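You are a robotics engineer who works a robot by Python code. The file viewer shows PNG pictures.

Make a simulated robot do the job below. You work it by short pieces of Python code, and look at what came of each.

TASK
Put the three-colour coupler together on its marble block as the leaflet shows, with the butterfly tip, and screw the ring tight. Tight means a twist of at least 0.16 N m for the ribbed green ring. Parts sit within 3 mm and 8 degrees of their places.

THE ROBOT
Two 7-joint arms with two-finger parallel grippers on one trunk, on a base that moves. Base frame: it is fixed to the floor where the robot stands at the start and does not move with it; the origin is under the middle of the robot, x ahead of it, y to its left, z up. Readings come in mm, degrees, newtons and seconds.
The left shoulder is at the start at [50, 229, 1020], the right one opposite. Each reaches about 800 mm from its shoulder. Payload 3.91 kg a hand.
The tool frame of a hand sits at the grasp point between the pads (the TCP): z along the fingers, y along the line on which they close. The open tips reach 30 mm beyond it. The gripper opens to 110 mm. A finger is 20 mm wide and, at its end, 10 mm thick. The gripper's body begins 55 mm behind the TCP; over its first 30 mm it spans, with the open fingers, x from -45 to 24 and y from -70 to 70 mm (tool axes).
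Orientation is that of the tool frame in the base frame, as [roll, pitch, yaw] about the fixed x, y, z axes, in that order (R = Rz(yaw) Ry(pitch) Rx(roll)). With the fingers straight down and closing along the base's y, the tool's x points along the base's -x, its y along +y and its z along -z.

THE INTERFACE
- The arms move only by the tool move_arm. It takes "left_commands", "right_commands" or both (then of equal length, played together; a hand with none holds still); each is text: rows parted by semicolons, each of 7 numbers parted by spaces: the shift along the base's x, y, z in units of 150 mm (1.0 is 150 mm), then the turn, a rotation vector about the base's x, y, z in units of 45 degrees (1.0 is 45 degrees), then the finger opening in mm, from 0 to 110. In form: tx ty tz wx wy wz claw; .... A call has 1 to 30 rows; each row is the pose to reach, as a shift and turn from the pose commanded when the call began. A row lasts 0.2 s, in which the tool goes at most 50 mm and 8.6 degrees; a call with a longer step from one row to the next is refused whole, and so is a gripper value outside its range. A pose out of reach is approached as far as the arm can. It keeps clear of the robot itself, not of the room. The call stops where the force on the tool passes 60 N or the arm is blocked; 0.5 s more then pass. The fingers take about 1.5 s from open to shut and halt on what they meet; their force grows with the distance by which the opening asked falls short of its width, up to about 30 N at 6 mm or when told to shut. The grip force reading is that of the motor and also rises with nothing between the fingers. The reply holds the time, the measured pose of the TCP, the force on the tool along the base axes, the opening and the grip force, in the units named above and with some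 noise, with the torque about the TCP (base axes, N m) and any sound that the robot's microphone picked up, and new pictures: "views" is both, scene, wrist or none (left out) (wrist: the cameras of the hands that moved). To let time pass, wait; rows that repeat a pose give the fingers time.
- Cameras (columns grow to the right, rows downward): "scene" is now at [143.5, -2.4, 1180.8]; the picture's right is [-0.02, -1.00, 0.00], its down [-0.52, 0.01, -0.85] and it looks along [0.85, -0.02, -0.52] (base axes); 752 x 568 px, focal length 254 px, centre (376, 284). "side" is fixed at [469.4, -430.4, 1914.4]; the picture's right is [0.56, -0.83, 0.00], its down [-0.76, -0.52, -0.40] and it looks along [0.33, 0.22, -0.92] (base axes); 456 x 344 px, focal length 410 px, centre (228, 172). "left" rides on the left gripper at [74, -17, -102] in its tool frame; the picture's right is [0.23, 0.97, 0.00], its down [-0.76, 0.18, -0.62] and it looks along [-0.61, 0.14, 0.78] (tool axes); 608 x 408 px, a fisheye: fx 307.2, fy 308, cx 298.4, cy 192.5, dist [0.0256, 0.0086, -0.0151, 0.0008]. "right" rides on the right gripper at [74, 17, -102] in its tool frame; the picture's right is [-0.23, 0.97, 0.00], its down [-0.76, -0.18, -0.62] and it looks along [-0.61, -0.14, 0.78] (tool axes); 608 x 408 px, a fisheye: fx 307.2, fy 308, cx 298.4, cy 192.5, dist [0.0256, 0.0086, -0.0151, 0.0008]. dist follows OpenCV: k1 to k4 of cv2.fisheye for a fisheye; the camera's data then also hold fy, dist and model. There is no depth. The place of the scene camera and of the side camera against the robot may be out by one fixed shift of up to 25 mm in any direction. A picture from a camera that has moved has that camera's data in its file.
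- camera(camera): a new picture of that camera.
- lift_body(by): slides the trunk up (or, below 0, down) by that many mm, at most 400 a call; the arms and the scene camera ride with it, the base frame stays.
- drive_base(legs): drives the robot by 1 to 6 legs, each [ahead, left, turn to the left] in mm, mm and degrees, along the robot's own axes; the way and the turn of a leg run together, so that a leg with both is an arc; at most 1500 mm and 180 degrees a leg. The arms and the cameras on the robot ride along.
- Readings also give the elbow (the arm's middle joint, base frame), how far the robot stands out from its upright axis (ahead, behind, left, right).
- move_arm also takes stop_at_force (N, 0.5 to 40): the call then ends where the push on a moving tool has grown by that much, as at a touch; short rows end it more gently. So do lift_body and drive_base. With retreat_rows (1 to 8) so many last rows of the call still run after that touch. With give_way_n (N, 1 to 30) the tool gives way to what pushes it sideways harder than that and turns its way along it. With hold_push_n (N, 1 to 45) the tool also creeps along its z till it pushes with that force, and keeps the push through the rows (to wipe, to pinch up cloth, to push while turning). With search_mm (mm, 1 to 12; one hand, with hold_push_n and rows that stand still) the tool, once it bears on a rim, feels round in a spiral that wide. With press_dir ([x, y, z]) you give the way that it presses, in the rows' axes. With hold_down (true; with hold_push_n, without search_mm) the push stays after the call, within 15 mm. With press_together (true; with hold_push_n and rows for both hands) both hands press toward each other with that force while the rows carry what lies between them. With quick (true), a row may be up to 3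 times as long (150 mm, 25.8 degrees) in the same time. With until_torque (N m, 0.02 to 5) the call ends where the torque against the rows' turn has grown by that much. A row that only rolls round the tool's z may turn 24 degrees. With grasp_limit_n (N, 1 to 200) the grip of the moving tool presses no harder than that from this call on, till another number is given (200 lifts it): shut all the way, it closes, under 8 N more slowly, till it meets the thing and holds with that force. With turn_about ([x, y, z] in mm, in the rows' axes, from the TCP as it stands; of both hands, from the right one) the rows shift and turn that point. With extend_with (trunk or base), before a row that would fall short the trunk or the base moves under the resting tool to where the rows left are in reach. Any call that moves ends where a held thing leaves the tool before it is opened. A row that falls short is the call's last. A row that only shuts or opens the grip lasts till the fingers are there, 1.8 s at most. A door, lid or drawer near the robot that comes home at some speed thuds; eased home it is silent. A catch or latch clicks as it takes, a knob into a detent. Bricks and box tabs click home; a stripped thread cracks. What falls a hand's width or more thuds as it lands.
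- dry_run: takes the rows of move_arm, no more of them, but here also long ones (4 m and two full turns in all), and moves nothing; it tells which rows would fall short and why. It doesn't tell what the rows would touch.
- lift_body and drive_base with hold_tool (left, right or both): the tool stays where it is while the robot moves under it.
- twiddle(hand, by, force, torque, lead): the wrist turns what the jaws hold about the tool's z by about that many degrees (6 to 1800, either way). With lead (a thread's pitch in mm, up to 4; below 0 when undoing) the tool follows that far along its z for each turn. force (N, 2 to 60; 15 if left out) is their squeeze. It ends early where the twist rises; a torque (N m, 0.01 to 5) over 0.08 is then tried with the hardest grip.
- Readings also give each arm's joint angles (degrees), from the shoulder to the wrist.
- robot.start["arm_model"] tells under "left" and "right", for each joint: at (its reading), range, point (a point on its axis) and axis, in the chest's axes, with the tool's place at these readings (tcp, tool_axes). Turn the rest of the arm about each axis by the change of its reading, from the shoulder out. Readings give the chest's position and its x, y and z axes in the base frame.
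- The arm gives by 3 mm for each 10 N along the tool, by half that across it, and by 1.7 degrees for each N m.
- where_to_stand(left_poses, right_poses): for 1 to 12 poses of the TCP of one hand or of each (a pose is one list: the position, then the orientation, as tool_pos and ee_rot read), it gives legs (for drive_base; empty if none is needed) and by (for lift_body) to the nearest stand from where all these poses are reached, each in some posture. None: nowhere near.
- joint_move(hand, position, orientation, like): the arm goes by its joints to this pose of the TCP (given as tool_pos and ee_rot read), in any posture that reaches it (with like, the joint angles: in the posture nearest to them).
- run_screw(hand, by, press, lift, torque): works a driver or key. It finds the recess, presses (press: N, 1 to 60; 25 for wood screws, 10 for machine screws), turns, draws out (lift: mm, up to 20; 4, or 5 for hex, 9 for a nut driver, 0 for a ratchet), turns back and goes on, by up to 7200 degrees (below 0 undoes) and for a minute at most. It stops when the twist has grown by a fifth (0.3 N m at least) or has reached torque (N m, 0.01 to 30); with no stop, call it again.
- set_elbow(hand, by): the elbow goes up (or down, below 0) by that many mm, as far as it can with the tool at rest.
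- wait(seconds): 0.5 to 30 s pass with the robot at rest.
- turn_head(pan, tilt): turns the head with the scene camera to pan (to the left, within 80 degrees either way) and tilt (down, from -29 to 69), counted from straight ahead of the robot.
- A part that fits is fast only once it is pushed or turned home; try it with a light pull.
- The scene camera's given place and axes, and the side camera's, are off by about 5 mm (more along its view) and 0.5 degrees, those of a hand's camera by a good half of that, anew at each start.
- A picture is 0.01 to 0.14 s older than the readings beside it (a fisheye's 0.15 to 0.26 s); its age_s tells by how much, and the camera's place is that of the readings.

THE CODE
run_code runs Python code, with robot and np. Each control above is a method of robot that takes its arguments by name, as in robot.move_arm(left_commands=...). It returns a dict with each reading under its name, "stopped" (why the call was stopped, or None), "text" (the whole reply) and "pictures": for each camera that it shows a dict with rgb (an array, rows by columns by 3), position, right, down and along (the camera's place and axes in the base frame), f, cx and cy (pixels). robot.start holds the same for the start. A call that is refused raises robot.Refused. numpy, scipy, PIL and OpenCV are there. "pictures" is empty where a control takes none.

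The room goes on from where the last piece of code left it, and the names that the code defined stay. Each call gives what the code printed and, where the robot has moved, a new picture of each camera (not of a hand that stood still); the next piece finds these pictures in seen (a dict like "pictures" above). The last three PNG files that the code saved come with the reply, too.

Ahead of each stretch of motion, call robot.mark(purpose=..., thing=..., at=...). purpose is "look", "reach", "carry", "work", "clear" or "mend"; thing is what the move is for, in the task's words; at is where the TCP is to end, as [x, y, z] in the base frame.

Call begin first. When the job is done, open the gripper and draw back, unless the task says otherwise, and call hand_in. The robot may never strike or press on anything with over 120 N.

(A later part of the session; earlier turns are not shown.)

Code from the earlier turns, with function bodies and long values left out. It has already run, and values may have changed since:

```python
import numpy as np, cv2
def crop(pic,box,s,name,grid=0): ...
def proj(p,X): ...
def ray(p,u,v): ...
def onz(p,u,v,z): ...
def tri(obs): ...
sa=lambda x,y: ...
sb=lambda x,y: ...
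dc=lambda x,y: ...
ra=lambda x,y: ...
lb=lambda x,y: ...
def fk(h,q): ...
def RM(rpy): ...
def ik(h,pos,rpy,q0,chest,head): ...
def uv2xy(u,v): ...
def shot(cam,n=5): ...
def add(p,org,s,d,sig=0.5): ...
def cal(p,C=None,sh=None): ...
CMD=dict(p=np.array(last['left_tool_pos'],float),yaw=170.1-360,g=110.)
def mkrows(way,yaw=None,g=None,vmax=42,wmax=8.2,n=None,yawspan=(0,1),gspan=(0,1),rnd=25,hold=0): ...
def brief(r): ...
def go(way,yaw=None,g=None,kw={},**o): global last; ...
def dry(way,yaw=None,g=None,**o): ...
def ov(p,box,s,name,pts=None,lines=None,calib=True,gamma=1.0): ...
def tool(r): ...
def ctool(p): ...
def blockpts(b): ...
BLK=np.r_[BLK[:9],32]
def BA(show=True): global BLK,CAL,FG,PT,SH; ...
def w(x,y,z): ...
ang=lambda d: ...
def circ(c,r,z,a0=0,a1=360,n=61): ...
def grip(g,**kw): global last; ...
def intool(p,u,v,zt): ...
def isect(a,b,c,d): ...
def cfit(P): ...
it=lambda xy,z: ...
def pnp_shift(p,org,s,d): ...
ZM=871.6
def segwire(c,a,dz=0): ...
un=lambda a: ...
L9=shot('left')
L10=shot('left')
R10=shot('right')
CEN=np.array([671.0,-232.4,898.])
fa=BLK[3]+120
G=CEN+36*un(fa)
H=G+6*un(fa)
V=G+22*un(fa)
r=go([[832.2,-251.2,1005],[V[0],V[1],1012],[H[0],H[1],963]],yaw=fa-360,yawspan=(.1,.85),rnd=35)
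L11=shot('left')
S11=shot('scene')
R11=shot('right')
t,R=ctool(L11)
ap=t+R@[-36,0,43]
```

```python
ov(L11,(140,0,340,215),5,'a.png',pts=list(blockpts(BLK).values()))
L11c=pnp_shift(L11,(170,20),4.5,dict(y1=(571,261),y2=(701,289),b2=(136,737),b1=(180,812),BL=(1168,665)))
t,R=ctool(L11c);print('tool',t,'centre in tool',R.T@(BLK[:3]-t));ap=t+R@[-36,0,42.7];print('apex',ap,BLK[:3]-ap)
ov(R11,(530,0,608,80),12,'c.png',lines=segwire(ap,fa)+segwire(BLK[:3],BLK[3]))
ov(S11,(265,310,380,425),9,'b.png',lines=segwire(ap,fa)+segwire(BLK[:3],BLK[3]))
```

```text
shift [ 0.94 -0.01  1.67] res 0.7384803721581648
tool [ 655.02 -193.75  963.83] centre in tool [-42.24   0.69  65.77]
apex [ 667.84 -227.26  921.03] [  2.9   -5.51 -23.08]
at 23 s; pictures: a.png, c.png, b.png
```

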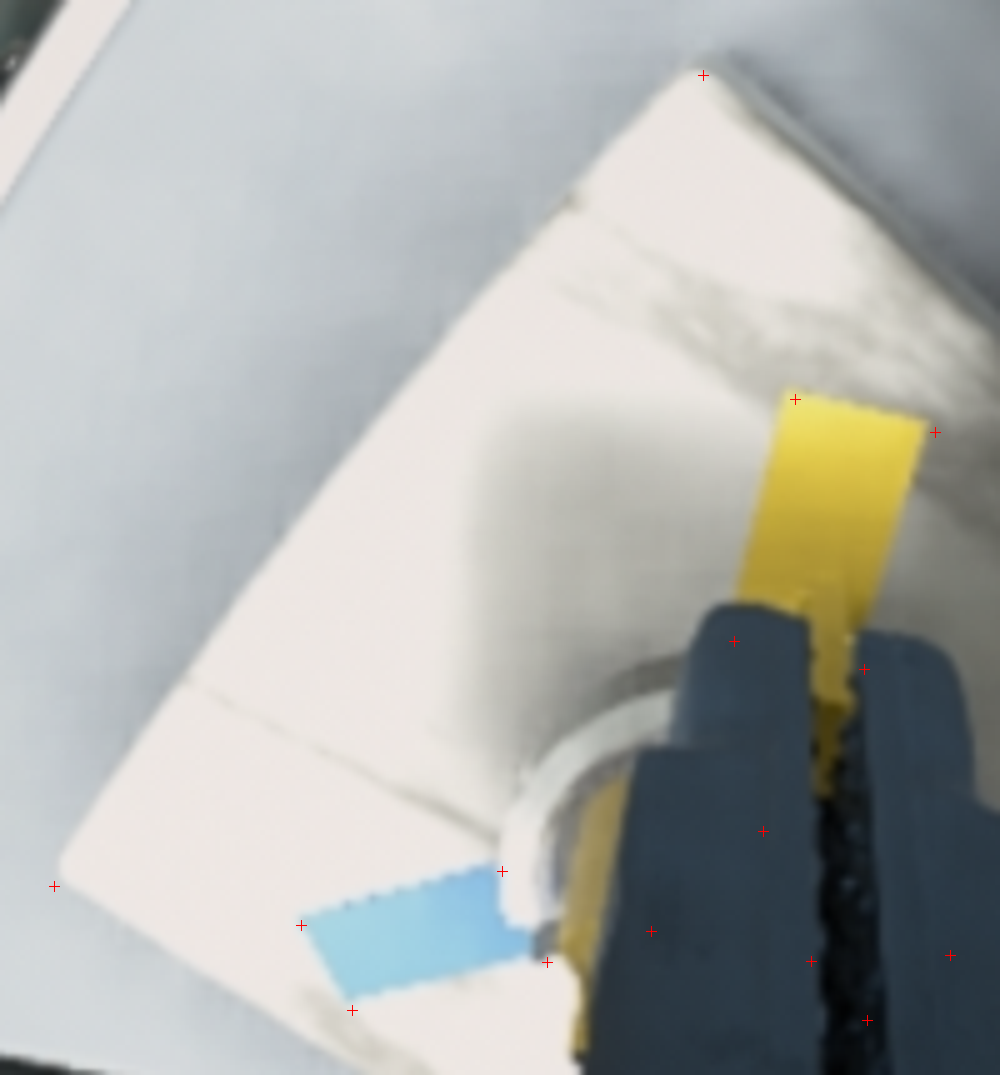

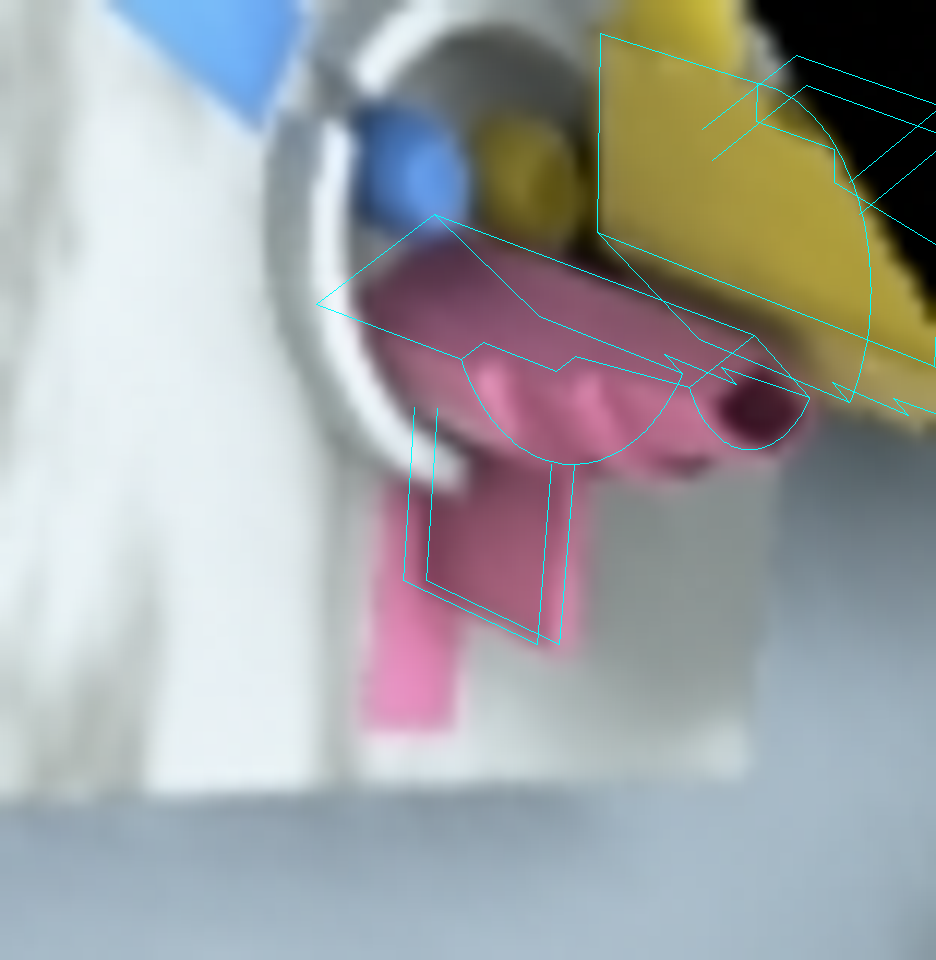

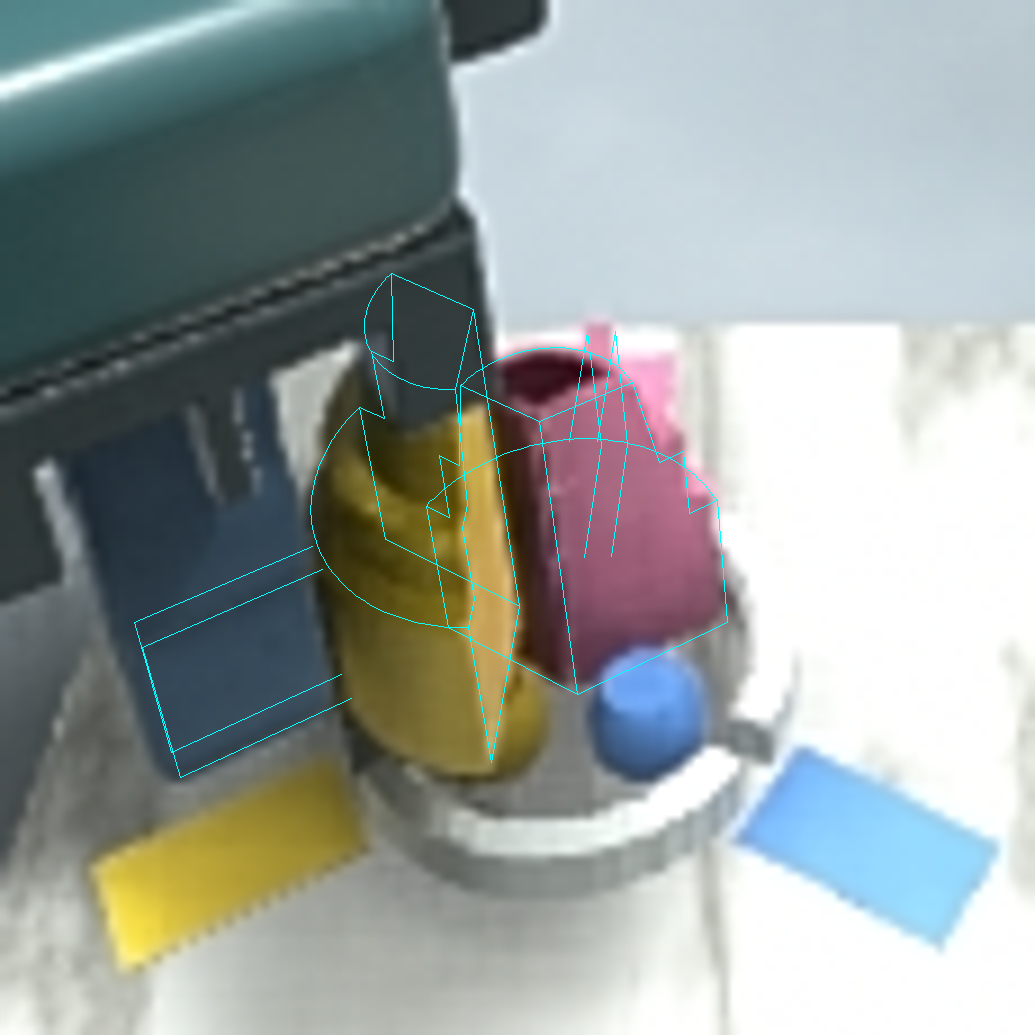

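```python
p0=CMD['p'].copy();T=p0+[2.5,-5.0,0]
robot.mark(purpose="carry",thing="yellow coupler segment",at=[float(T[0]),float(T[1]),942.])
r=go([T+[0,0,-6],T+[0,0,-24.5]],yaw=CMD['yaw']-0.2,vmax=5,rnd=2,kw=dict(stop_at_force=8))
L12=shot('left');S12=shot('scene');R12=shot('right');t,R=ctool(L12);print('tool',t,ang(R[:,0]),'apex',t+R@[-36,0,42.7],BLK[:3])
ov(L12,(170,20,450,250),4.5,'a.png',pts=list(blockpts(BLK).values()))
ov(S12,(265,310,380,425),9,'b.png',lines=segwire(BLK[:3],fa))
ov(R12,(530,0,608,80),12,'c.png')
```

```text
stopped: stopped in row 8 (left hand): the force on the tool changed by as much as was asked; the commanded pose now lies on the row's line, as far along as the tool got
t 25.1; left_tool_pos [658.7, -199.6, 942.3]; left_ee_rot [179.9, 0.0, 110.0]; left_ft_force [0.2, 0.1, 0.5]; left_torque [0.03, -0.02, 0.02]; left_grip_width 2.9; left_grasp_force 29.9; left_joint angles [122.1, 34.4, -102.3, 119.6, -64.0, 83.3, -159.2]; left_elbow [645.1, 104.4, 1155.5]; chest position [302.8, -234.4, 1020.1]; 
>> left joints allow a turn about the tool's z of: [10.0, -360.0]
>> stopped in row 8 (left hand): the force on the tool changed by as much as was asked; the commanded pose now lies on the row's line, as far along as the tool got
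rows 8 cmd {'p': array([ 658.97, -197.99,  938.5 ]), 'yaw': np.float64(-249.95481936555421), 'g': 0} err [-0.27 -1.61  3.8 ]
tool [ 657.8  -198.54  941.19] 110.0833007676021 apex [ 670.25 -232.21  898.4 ] [ 670.74 -232.77  897.94]
at 25 s; pictures: scene, left, side, a.png, b.png, c.png
```

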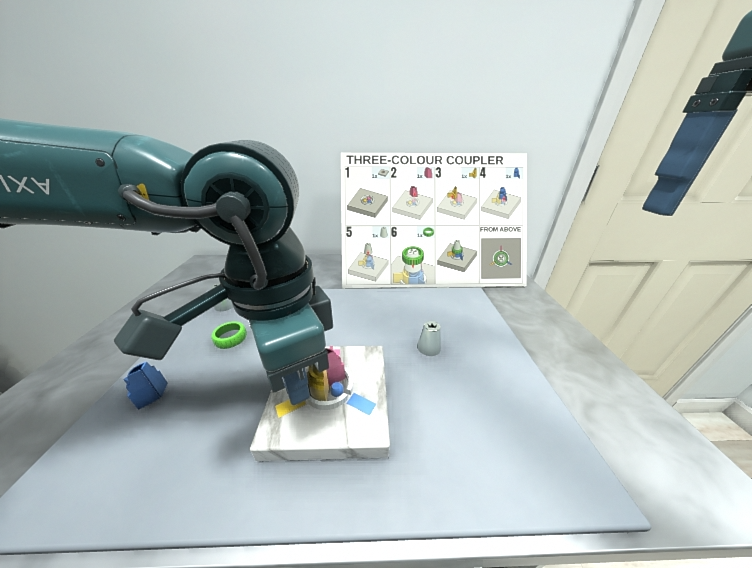

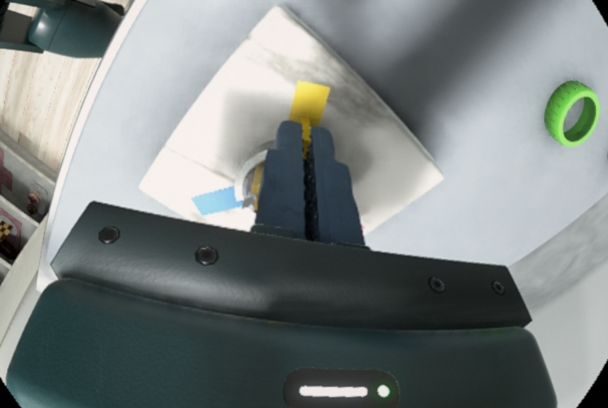

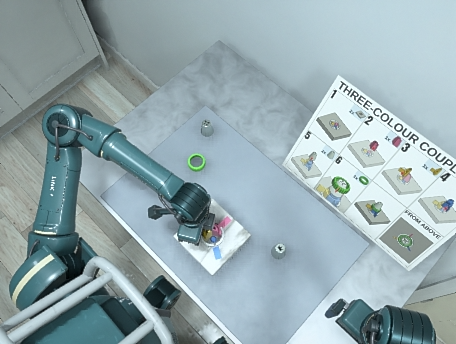

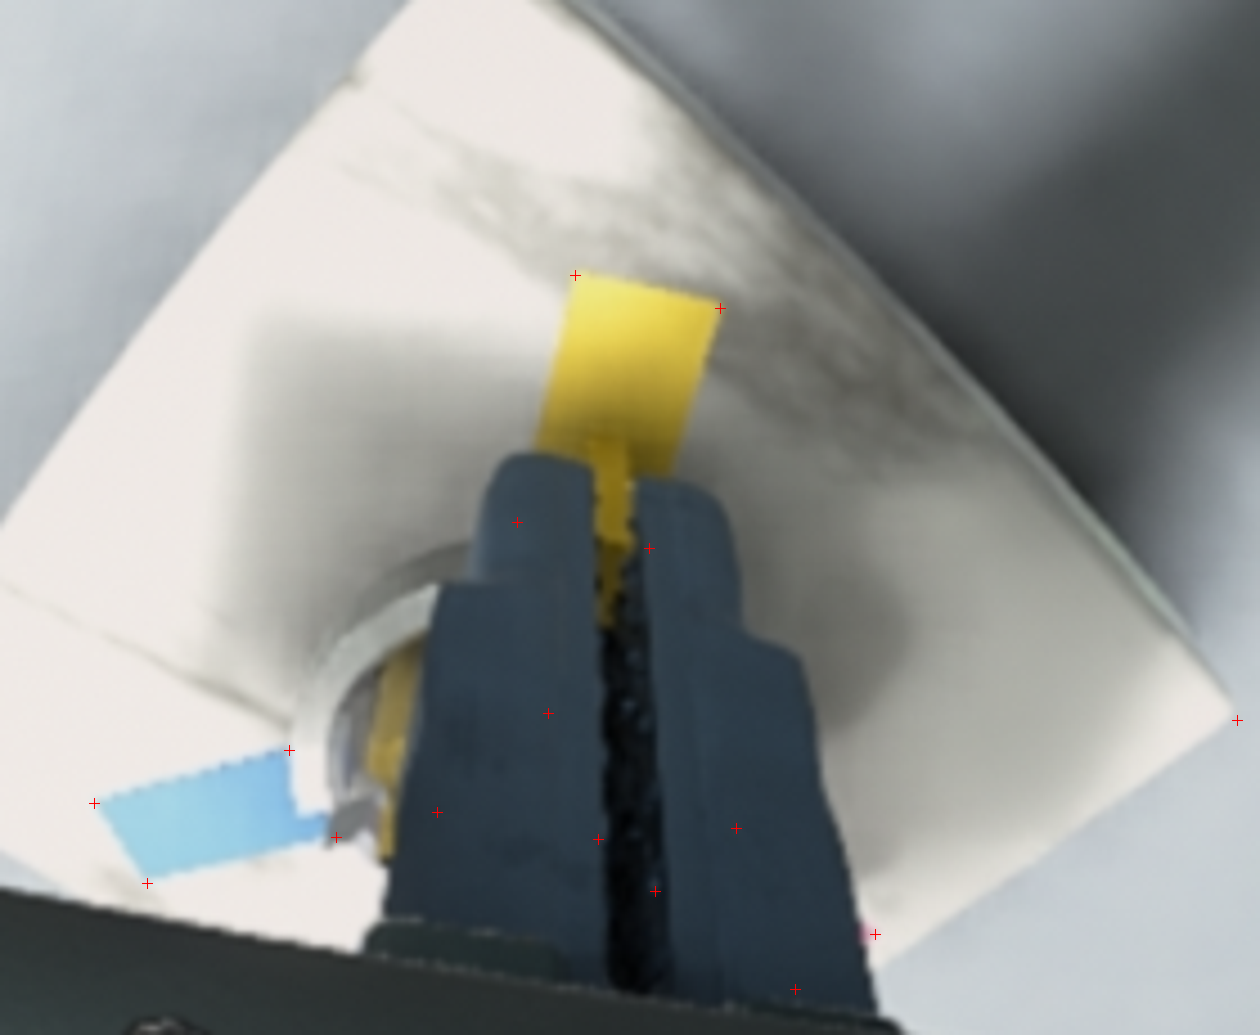

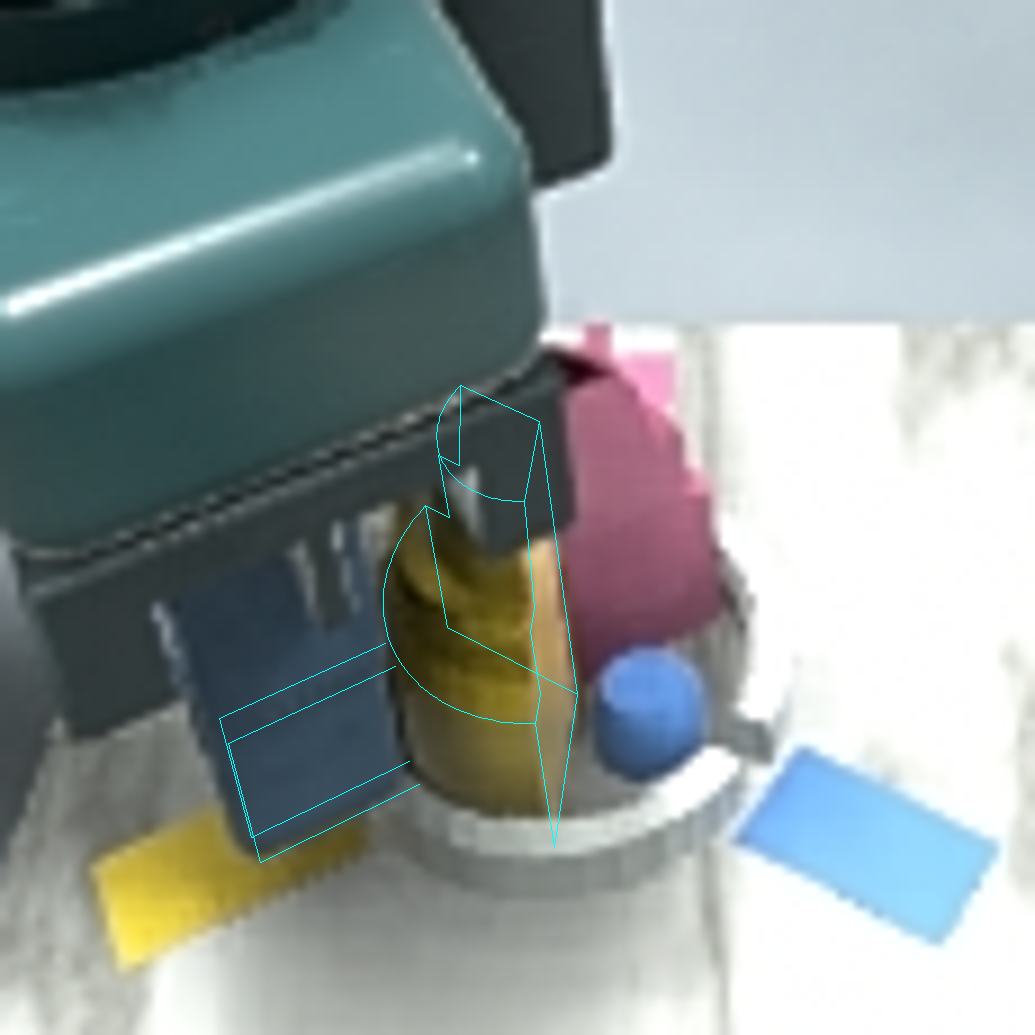

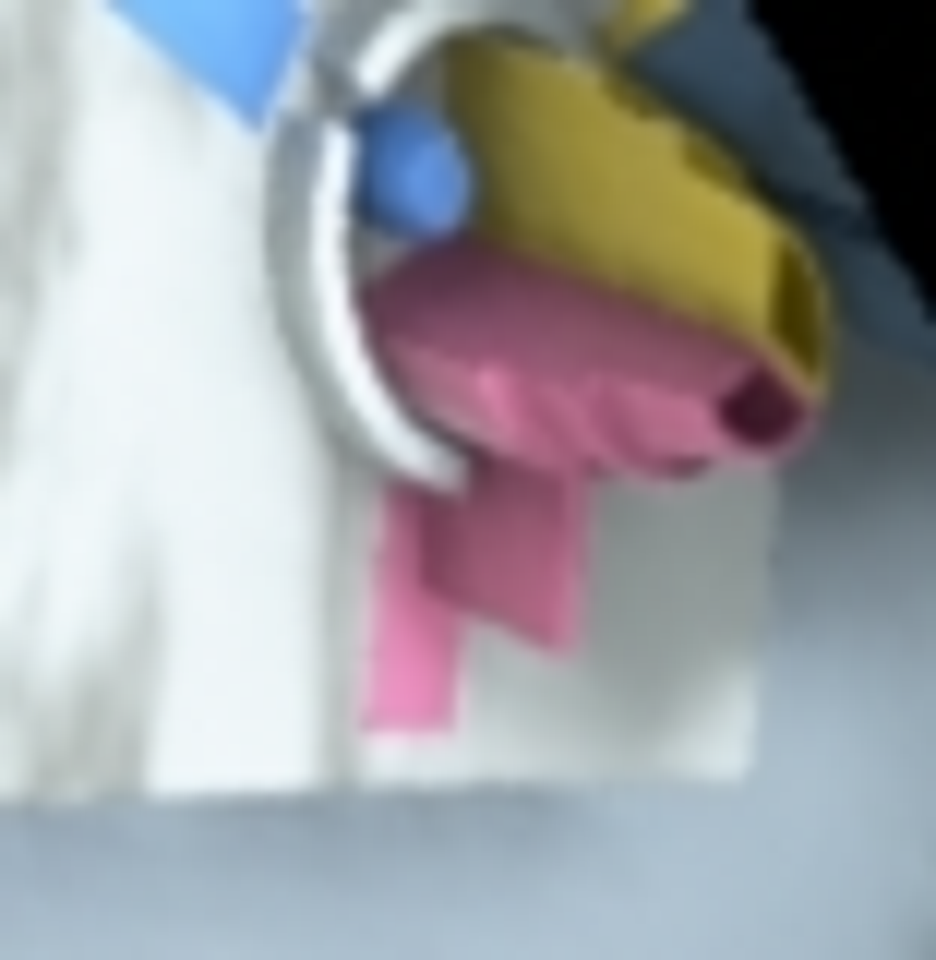

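```python
robot.mark(purpose="clear",thing="yellow coupler segment",at=[658.7,-198.5,942.])
r=grip(26)
CMD['p']=np.array([658.7,-198.5,941.7])
ba=64.;BA_=np.array([716.4,-18.2,ZM]);G=BA_+35*un(ba)+[0.6,0.4,0];print(G)
robot.mark(purpose="reach",thing="blue coupler segment",at=[float(G[0]),float(G[1]),914.])
rows,_=mkrows([[657,-194,995],[G[0],G[1],995],[G[0],G[1],957]],yaw=ba-180,yawspan=(.15,.95),rnd=30);print('\n'.join(rows))
r=go([[657,-194,995],[G[0],G[1],995],[G[0],G[1],957]],yaw=ba-180,yawspan=(.15,.95),rnd=30)
L13=shot('left');S13=shot('scene');t,R=ctool(L13);print('tool',t,ang(R[:,0]));L13['rd']=r
ov(L13,(230,20,400,190),7,'a.png',gamma=.6)
ov(S13,(280,320,370,415),11,'b.png')
```

```text
stopped: None
t 25.6; left_tool_pos [658.6, -199.6, 942.2]; left_ee_rot [179.9, -0.1, 110.0]; left_ft_force [-0.5, 0.2, 0.3]; left_torque [-0.01, 0.01, 0.02]; left_grip_width 25.7; left_grasp_force 0.1; left_joint angles [122.1, 34.4, -102.3, 119.6, -64.0, 83.3, -159.2]; left_elbow [645.1, 104.4, 1155.5]; chest position [302.8, -234.4, 1020.2]; 
>> left_mean force: [0.14, 0.15, 0.03]
>> right_mean force: [0.2, -0.09, 0.19]
>> left joints allow a turn about the tool's z of: [10.0, -360.0]
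[732.34  13.66 871.6 ]
-0.00031 0.00083 0.00983 0 0 0.00000 26.0
-0.00125 0.00332 0.03931 0 0 0.00000 26.0
-0.00282 0.00747 0.08846 0 0 0.00000 26.0
-0.00502 0.01328 0.15725 0 0 0.01478 26.0
-0.00470 0.02916 0.24430 0 0 0.11735 26.0
0.01379 0.09409 0.32540 0 0 0.29300 26.0
0.04921 0.19665 0.35415 0 0 0.47276 26.0
0.08784 0.30333 0.35533 0 0 0.65252 26.0
0.12654 0.41001 0.35533 0 0 0.83227 26.0
0.16525 0.51669 0.35533 0 0 1.01203 26.0
0.20396 0.62337 0.35533 0 0 1.19179 26.0
0.24266 0.73005 0.35533 0 0 1.37154 26.0
0.28137 0.83674 0.35533 0 0 1.55130 26.0
0.32008 0.94342 0.35533 0 0 1.73106 26.0
0.35878 1.05010 0.35533 0 0 1.91082 26.0
0.39749 1.15678 0.35533 0 0 2.09057 26.0
0.43619 1.26344 0.35386 0 0 2.27033 26.0
0.47155 1.36091 0.32725 0 0 2.45009 26.0
0.48965 1.41078 0.25957 0 0 2.62984 26.0
0.49095 1.41439 0.19082 0 0 2.80960 26.0
0.49095 1.41439 0.14147 0 0 2.94148 26.0
0.49095 1.41439 0.11187 0 0 2.97677 26.0
0.49095 1.41439 0.10200 0 0 2.97677 26.0
stopped: None
t 30.5; left_tool_pos [731.8, 13.8, 957.4]; left_ee_rot [179.8, 0.1, -115.9]; left_ft_force [-0.3, -0.5, 0.0]; left_torque [0.0, -0.01, 0.0]; left_grip_width 25.7; left_grasp_force 0.0; left_joint angles [138.6, 66.8, -123.0, 114.3, -69.0, 94.6, -63.1]; left_elbow [536.2, 238.4, 1116.8]; chest position [302.8, -234.4, 1020.3]; 
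>> left joints allow a turn about the tool's z of: [110.0, -240.0]
rows 23 cmd {'p': array([732.34,  13.66, 957.  ]), 'yaw': np.float64(-116.0), 'g': 26} err [-0.54  0.14  0.4 ]
tool [732.3   12.42 955.97] -115.89777171445311
at 31 s; pictures: scene, left, side, a.png, b.png
```

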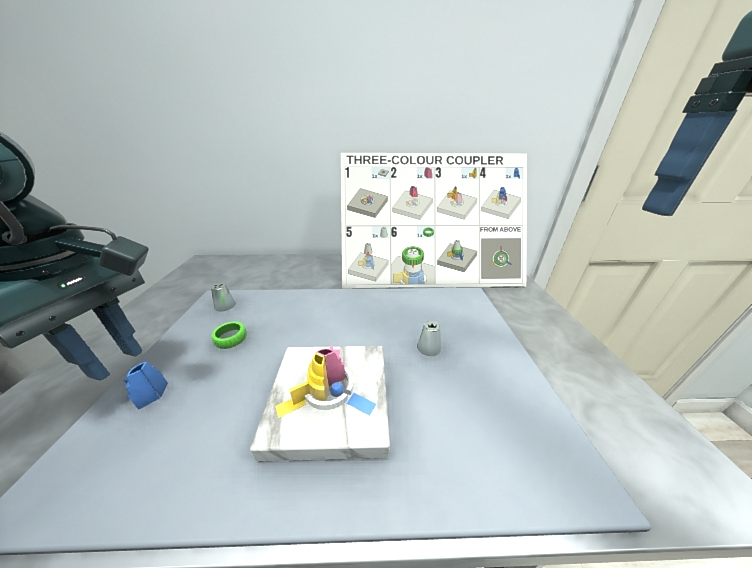

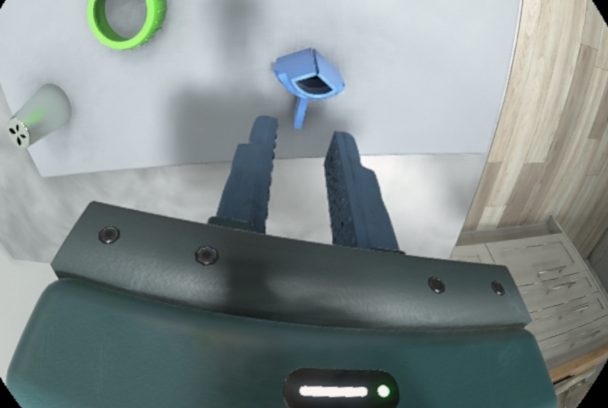

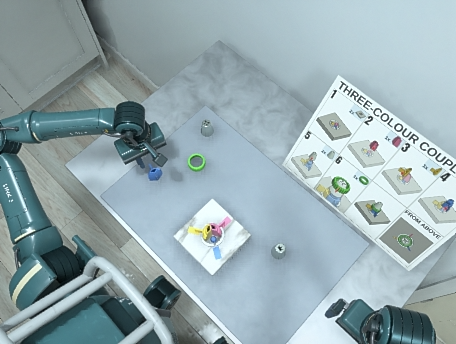

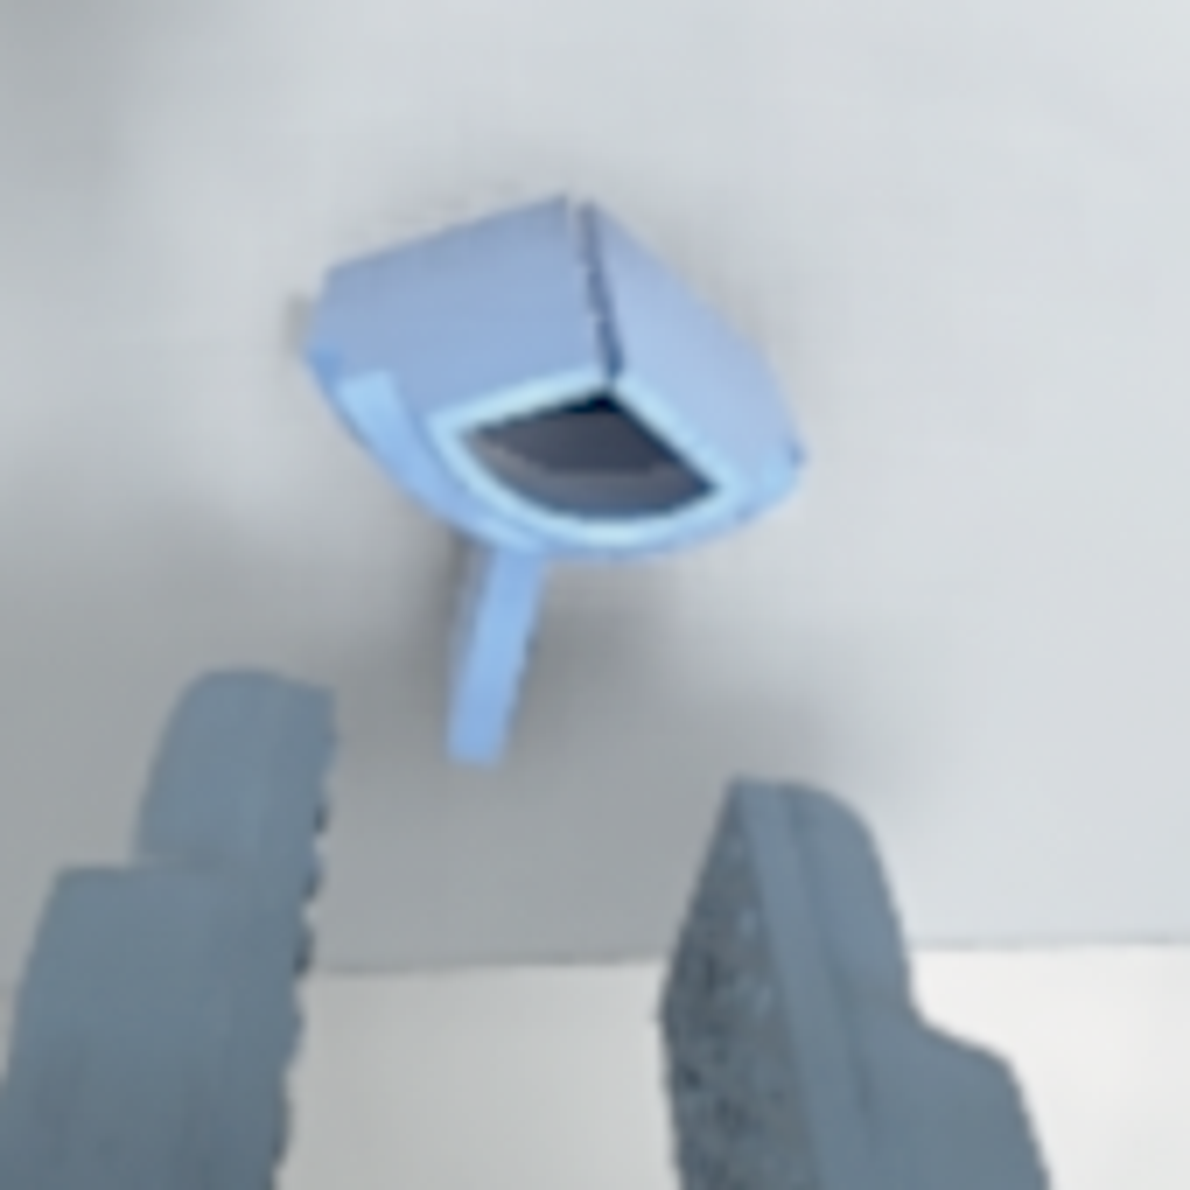

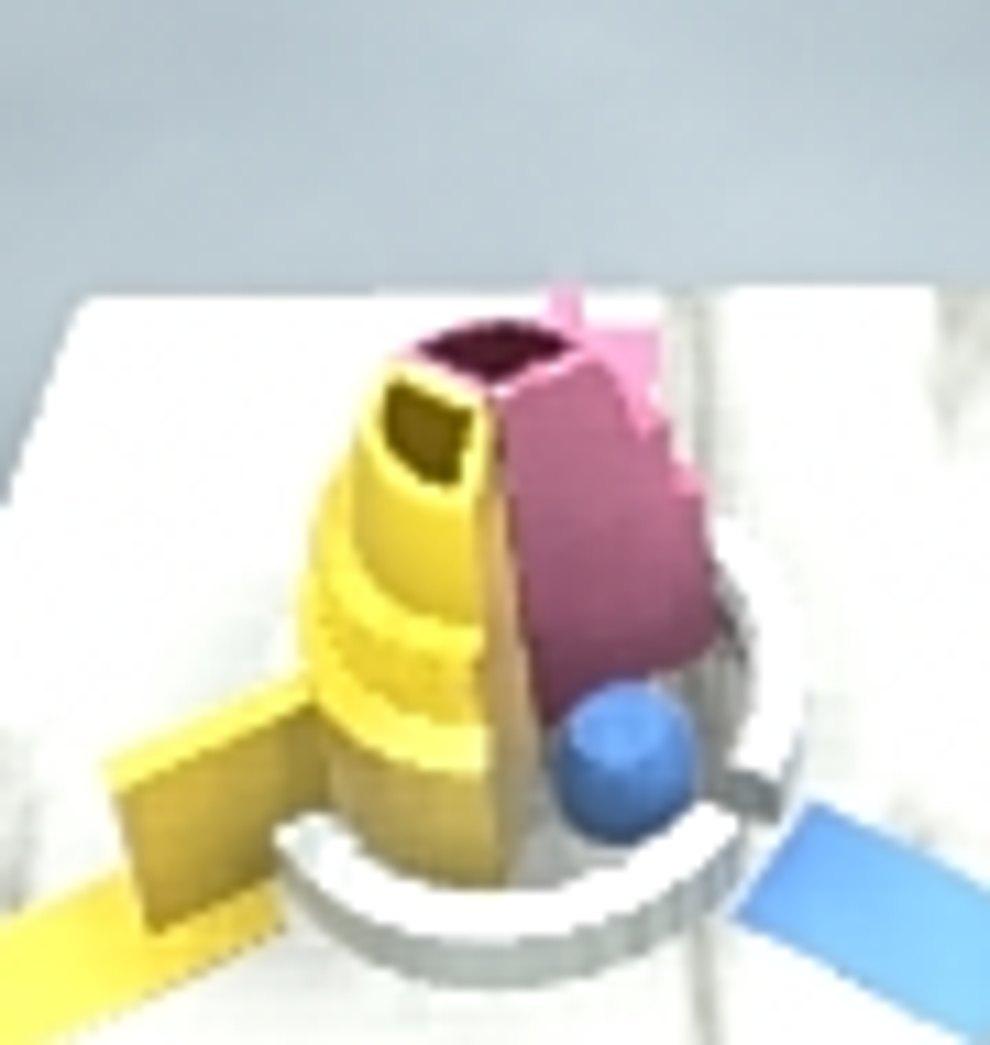

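```python
zm=84.3
f=lambda x,y,h:intool(L13,230+x/7,20+y/7,zm-h)
E=f(473,765,24);Ab=f(578,192,0);Ai=f(608,386,53);print(E,Ab,Ai,ang(Ab-E),ang(f(457,430,53)-f(720,489,53))+90)
t,R=ctool(L13);d=R@[(Ab[0]-34.8+E[0]+9.2)/2,E[1],0];d[2]=0;print(d)
G=CMD['p']+d+[0,0,-42.7]
robot.mark(purpose="reach",thing="blue coupler segment",at=[float(x) for x in G])
r=go([G],g=16,n=4)
if np.linalg.norm(r['left_ft_force'])<3:
    r=grip(0)
L14=shot('left');L14['rd']=r;print(ctool(L14)[0])
ov(L14,(260,55,370,155),10,'a.png')
ov(L13,(0,0,180,160),6,'b.png',pts=[PT['tipB'],PT['ring']])
ov(L14,(0,0,180,190),6,'c.png',pts=[PT['tipB'],PT['ring']])
```

```text
[-8.67 -0.3  60.3 ] [35.25 -1.4  84.3 ] [33.89 -1.41 31.3 ] -1.4402495698806141 -0.27979402450667124
[ 0.05 -0.57  0.  ]
stopped: None
t 31.7; left_tool_pos [732.0, 13.3, 913.5]; left_ee_rot [179.8, 0.2, -115.9]; left_ft_force [0.8, 0.5, 0.2]; left_torque [-0.03, -0.02, 0.04]; left_grip_width 16.3; left_grasp_force 0.1; left_joint angles [135.3, 68.0, -126.5, 117.3, -73.4, 88.8, -62.3]; left_elbow [541.7, 245.1, 1107.4]; chest position [302.8, -234.4, 1020.3]; 
>> left joints allow a turn about the tool's z of: [110.0, -230.0]
rows 4 cmd {'p': array([732.4 ,  13.09, 914.3 ]), 'yaw': np.float64(-116.0), 'g': 16} err [-0.4   0.21 -0.8 ]
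stopped: None
t 32.3; left_tool_pos [731.9, 13.3, 913.6]; left_ee_rot [179.8, 0.2, -115.9]; left_ft_force [0.2, -0.4, 0.6]; left_torque [-0.01, -0.02, -0.02]; left_grip_width 2.9; left_grasp_force 29.7; left_joint angles [135.3, 68.1, -126.5, 117.3, -73.4, 88.9, -62.3]; left_elbow [541.7, 245.1, 1107.4]; chest position [302.7, -234.4, 1020.3]; 
>> left_mean force: [0.04, 0.0, -0.1]
>> right_mean force: [-0.08, -0.21, -0.22]
>> left joints allow a turn about the tool's z of: [110.0, -230.0]
[730.98  12.74 913.66]
at 32 s; pictures: scene, left, side, a.png, b.png, c.png
```

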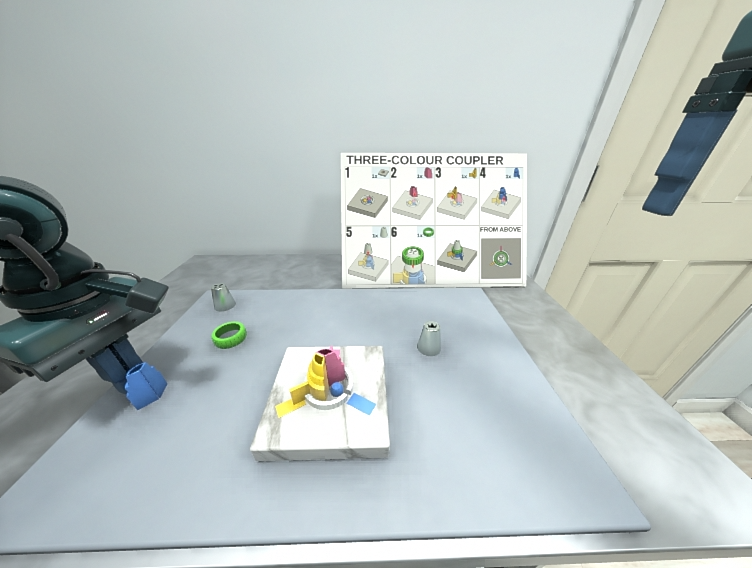

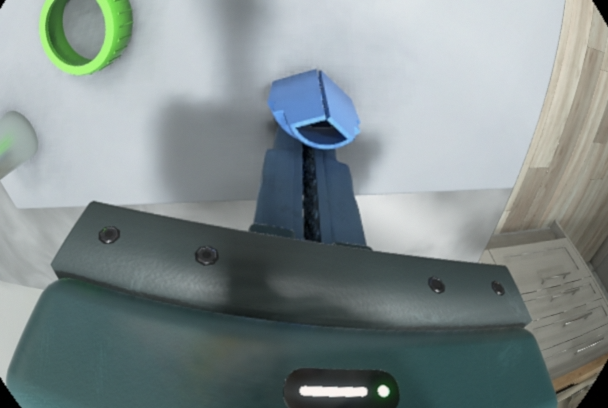

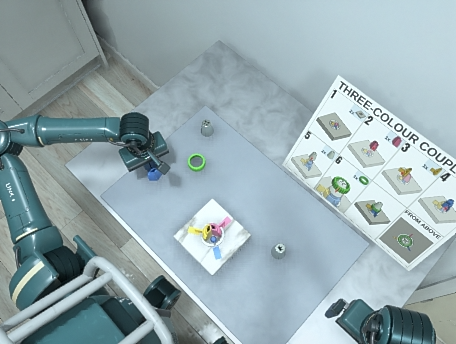

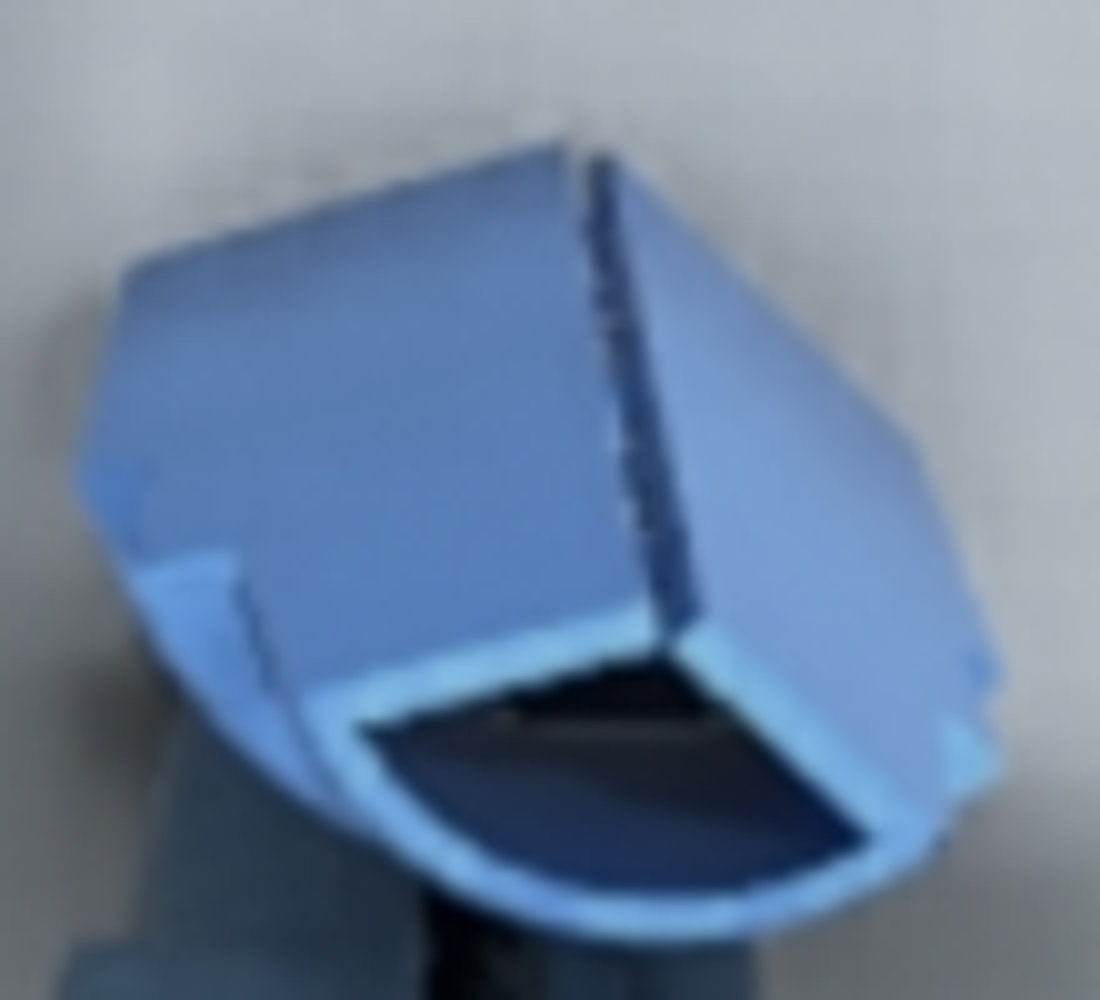

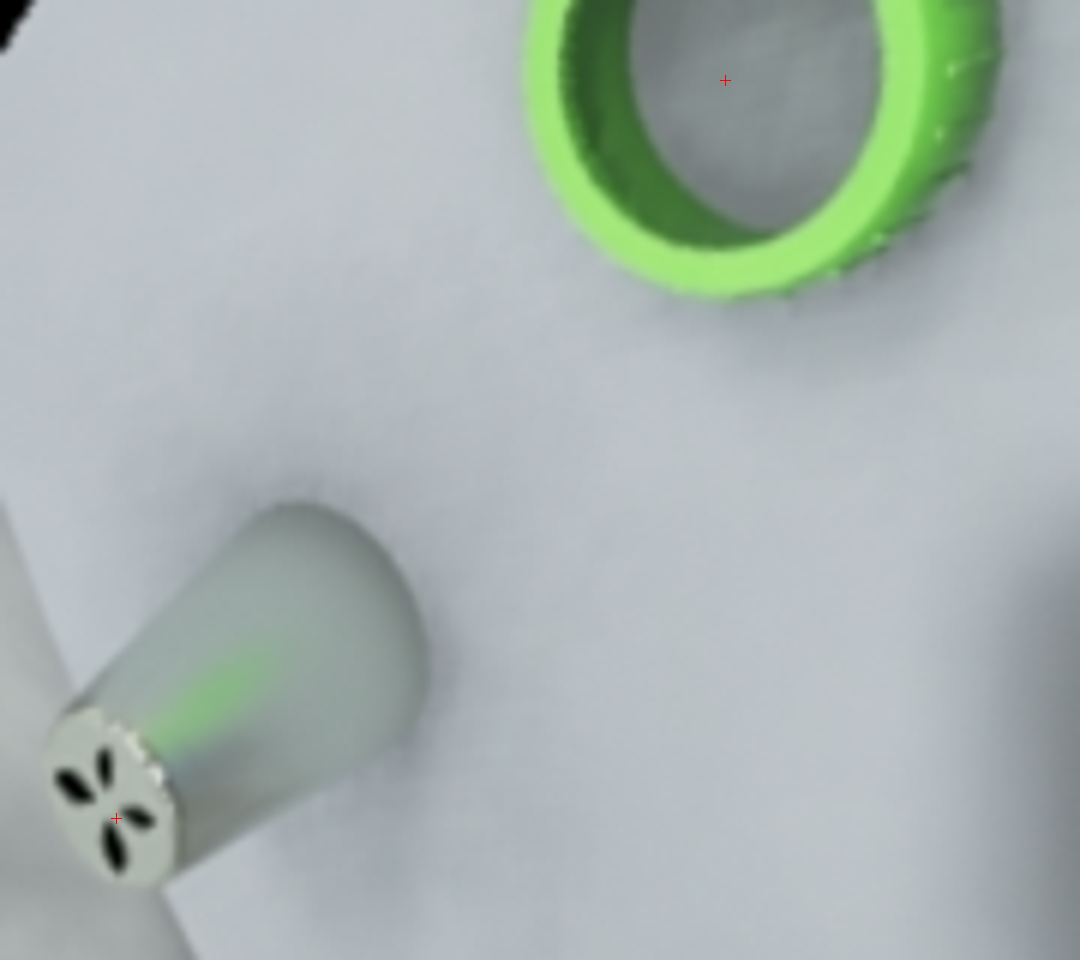

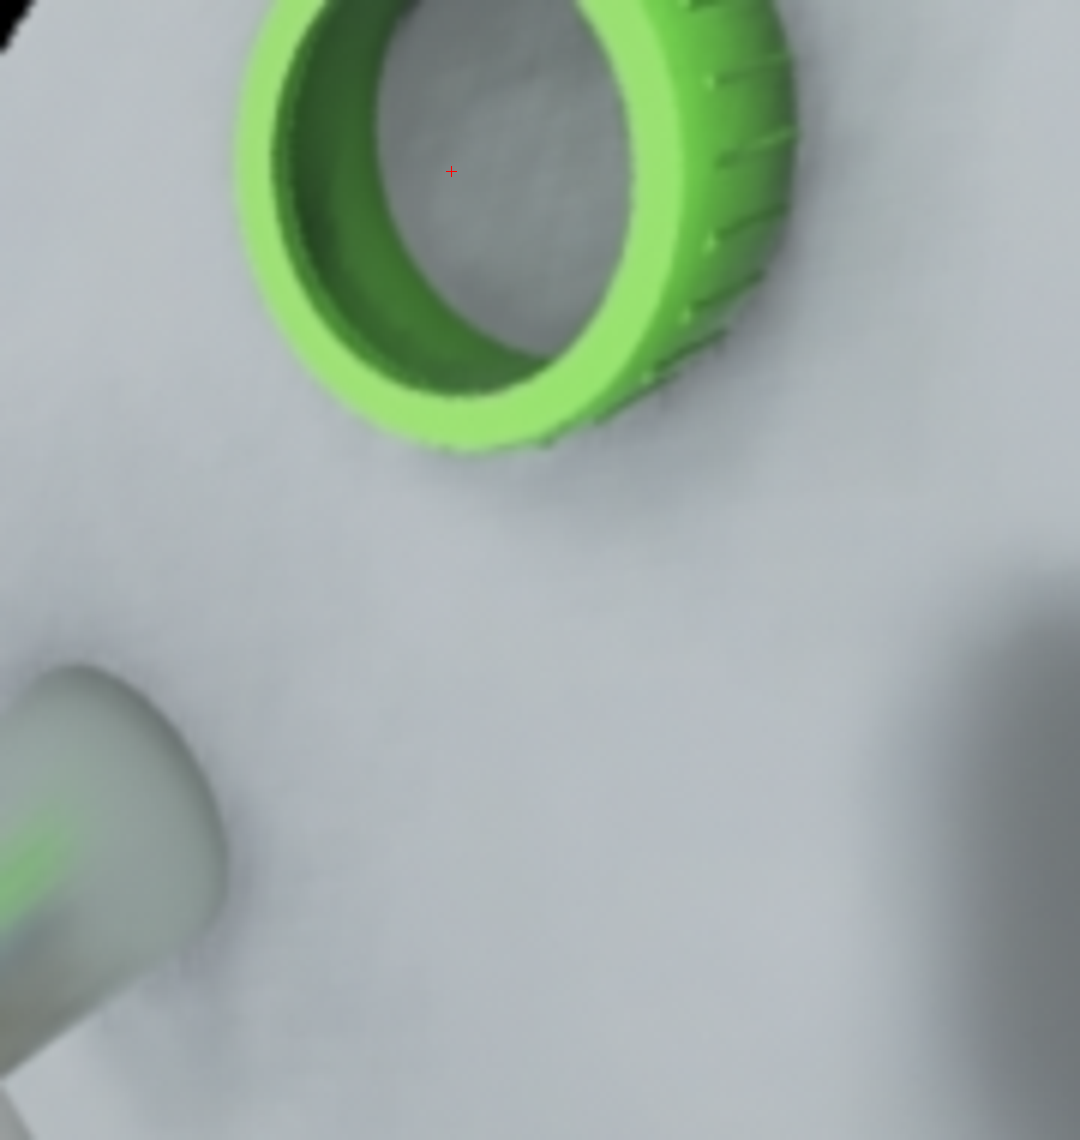

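```python
fa=BLK[3]+240;G=CEN+34.6*un(fa);H=G+7*un(fa);V=G+22*un(fa)
p0=CMD['p'];way=[[p0[0],p0[1],1000],[V[0],V[1],1014],[H[0],H[1],962]];o=dict(yaw=fa-180,yawspan=(.1,.85),rnd=30,wmax=8.5)
rows,_=mkrows(way,**o)
for s in rows:
    v=np.array(s.split(),float);p=p0+v[:3]*150;y=CMD['yaw']+v[5]*45;ap=p+34.6*un(y)-CEN;print(p.round(),round(y),np.hypot(*ap[:2]).round(),(p[2]-41.5-898).round())
dry(way,**o)
```

```text
[732.  13. 916.] -116 219.0 -24.0
[732.  13. 920.] -116 219.0 -20.0
[732.  13. 926.] -116 219.0 -13.0
[732.  13. 936.] -114 219.0 -4.0
[732.  13. 948.] -107 219.0 8.0
[732.  13. 962.] -99 219.0 23.0
[732.  12. 979.] -90 219.0 40.0
[729.   3. 995.] -82 211.0 56.0
[ 723.  -14. 1001.] -73 195.0 62.0
[ 717.  -32. 1002.] -65 179.0 63.0
[ 711.  -51. 1003.] -56 164.0 64.0
[ 705.  -69. 1004.] -48 149.0 64.0
[ 699.  -87. 1005.] -39 135.0 65.0
[ 692. -105. 1006.] -31 121.0 66.0
[ 686. -124. 1007.] -22 106.0 67.0
[ 680. -142. 1008.] -14 92.0 68.0
[ 674. -160. 1008.] -5 78.0 69.0
[ 668. -178. 1009.] 3 64.0 70.0
[ 662. -197. 1010.] 11 49.0 71.0
[ 655. -215. 1011.] 20 34.0 72.0
[ 649. -233. 1012.] 28 18.0 72.0
[ 643. -251. 1013.] 37 2.0 73.0
[ 639. -267. 1008.] 45 13.0 68.0
[ 639. -271.  994.] 49 16.0 55.0
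[ 641. -269.  982.] 50 13.0 43.0
[ 642. -267.  974.] 50 10.0 34.0
[ 643. -266.  967.] 50 8.0 28.0
[ 644. -265.  963.] 50 7.0 24.0
[ 644. -264.  962.] 50 7.0 22.0
29 every row is in reach
at 32 s; pictures: scene, side
```

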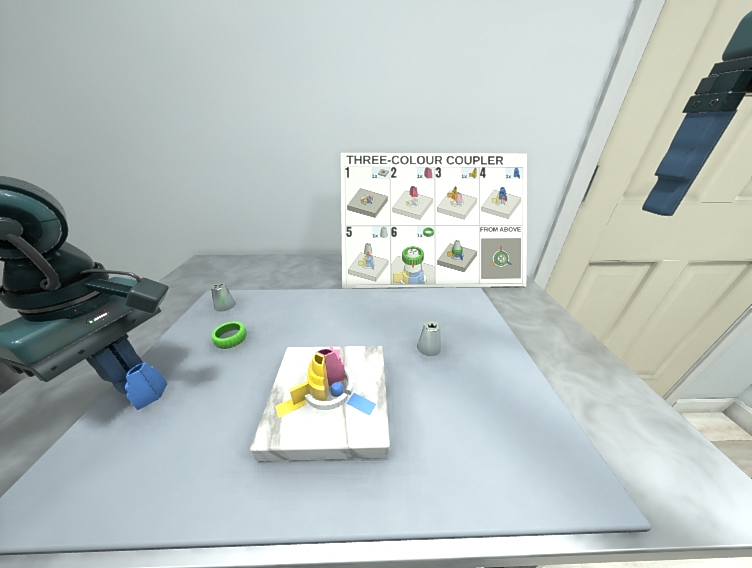

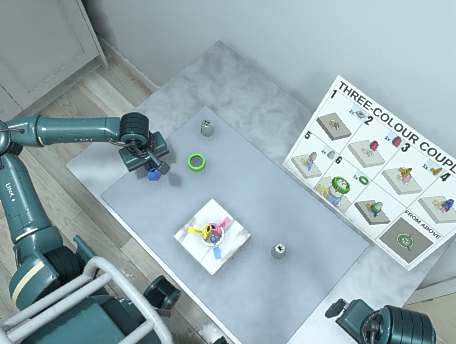

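```python
robot.mark(purpose="carry",thing="blue coupler segment",at=[float(G[0]),float(G[1]),940.])
r=go(way,**o)
L15=shot('left');S15=shot('scene');R15=shot('right');L15['rd']=r;t,R=ctool(L15);print('tool',t,ang(R[:,0]))
ov(L15,(190,0,450,170),5,'a.png',pts=list(blockpts(BLK).values()),lines=[circ(BLK,12.5,951)])
ap=t+R@[34.6,0,41.5];print(ap)
ov(R15,(510,0,608,80),12,'c.png',lines=segwire(ap,fa))
```

```text
stopped: None
t 38.4; left_tool_pos [644.7, -264.3, 961.5]; left_ee_rot [-180.0, -0.1, 50.1]; left_ft_force [1.5, -0.1, -0.4]; left_torque [0.01, 0.02, -0.01]; left_grip_width 2.9; left_grasp_force 29.8; left_joint angles [147.7, 12.0, -125.1, 111.4, -37.2, 63.0, 127.2]; left_elbow [571.6, 0.3, 1270.4]; chest position [302.7, -234.4, 1020.5]; 
>> left joints allow a turn about the tool's z of: [320.0, -70.0]
rows 29 cmd {'p': array([ 644.4 , -264.38,  962.  ]), 'yaw': np.float64(50.245180634445774), 'g': 0} err [ 0.3   0.08 -0.5 ]
tool [ 642.6  -265.82  961.55] 50.15819709962644
[ 664.75 -239.21  920.07]
at 38 s; pictures: scene, left, side, a.png, c.png
```

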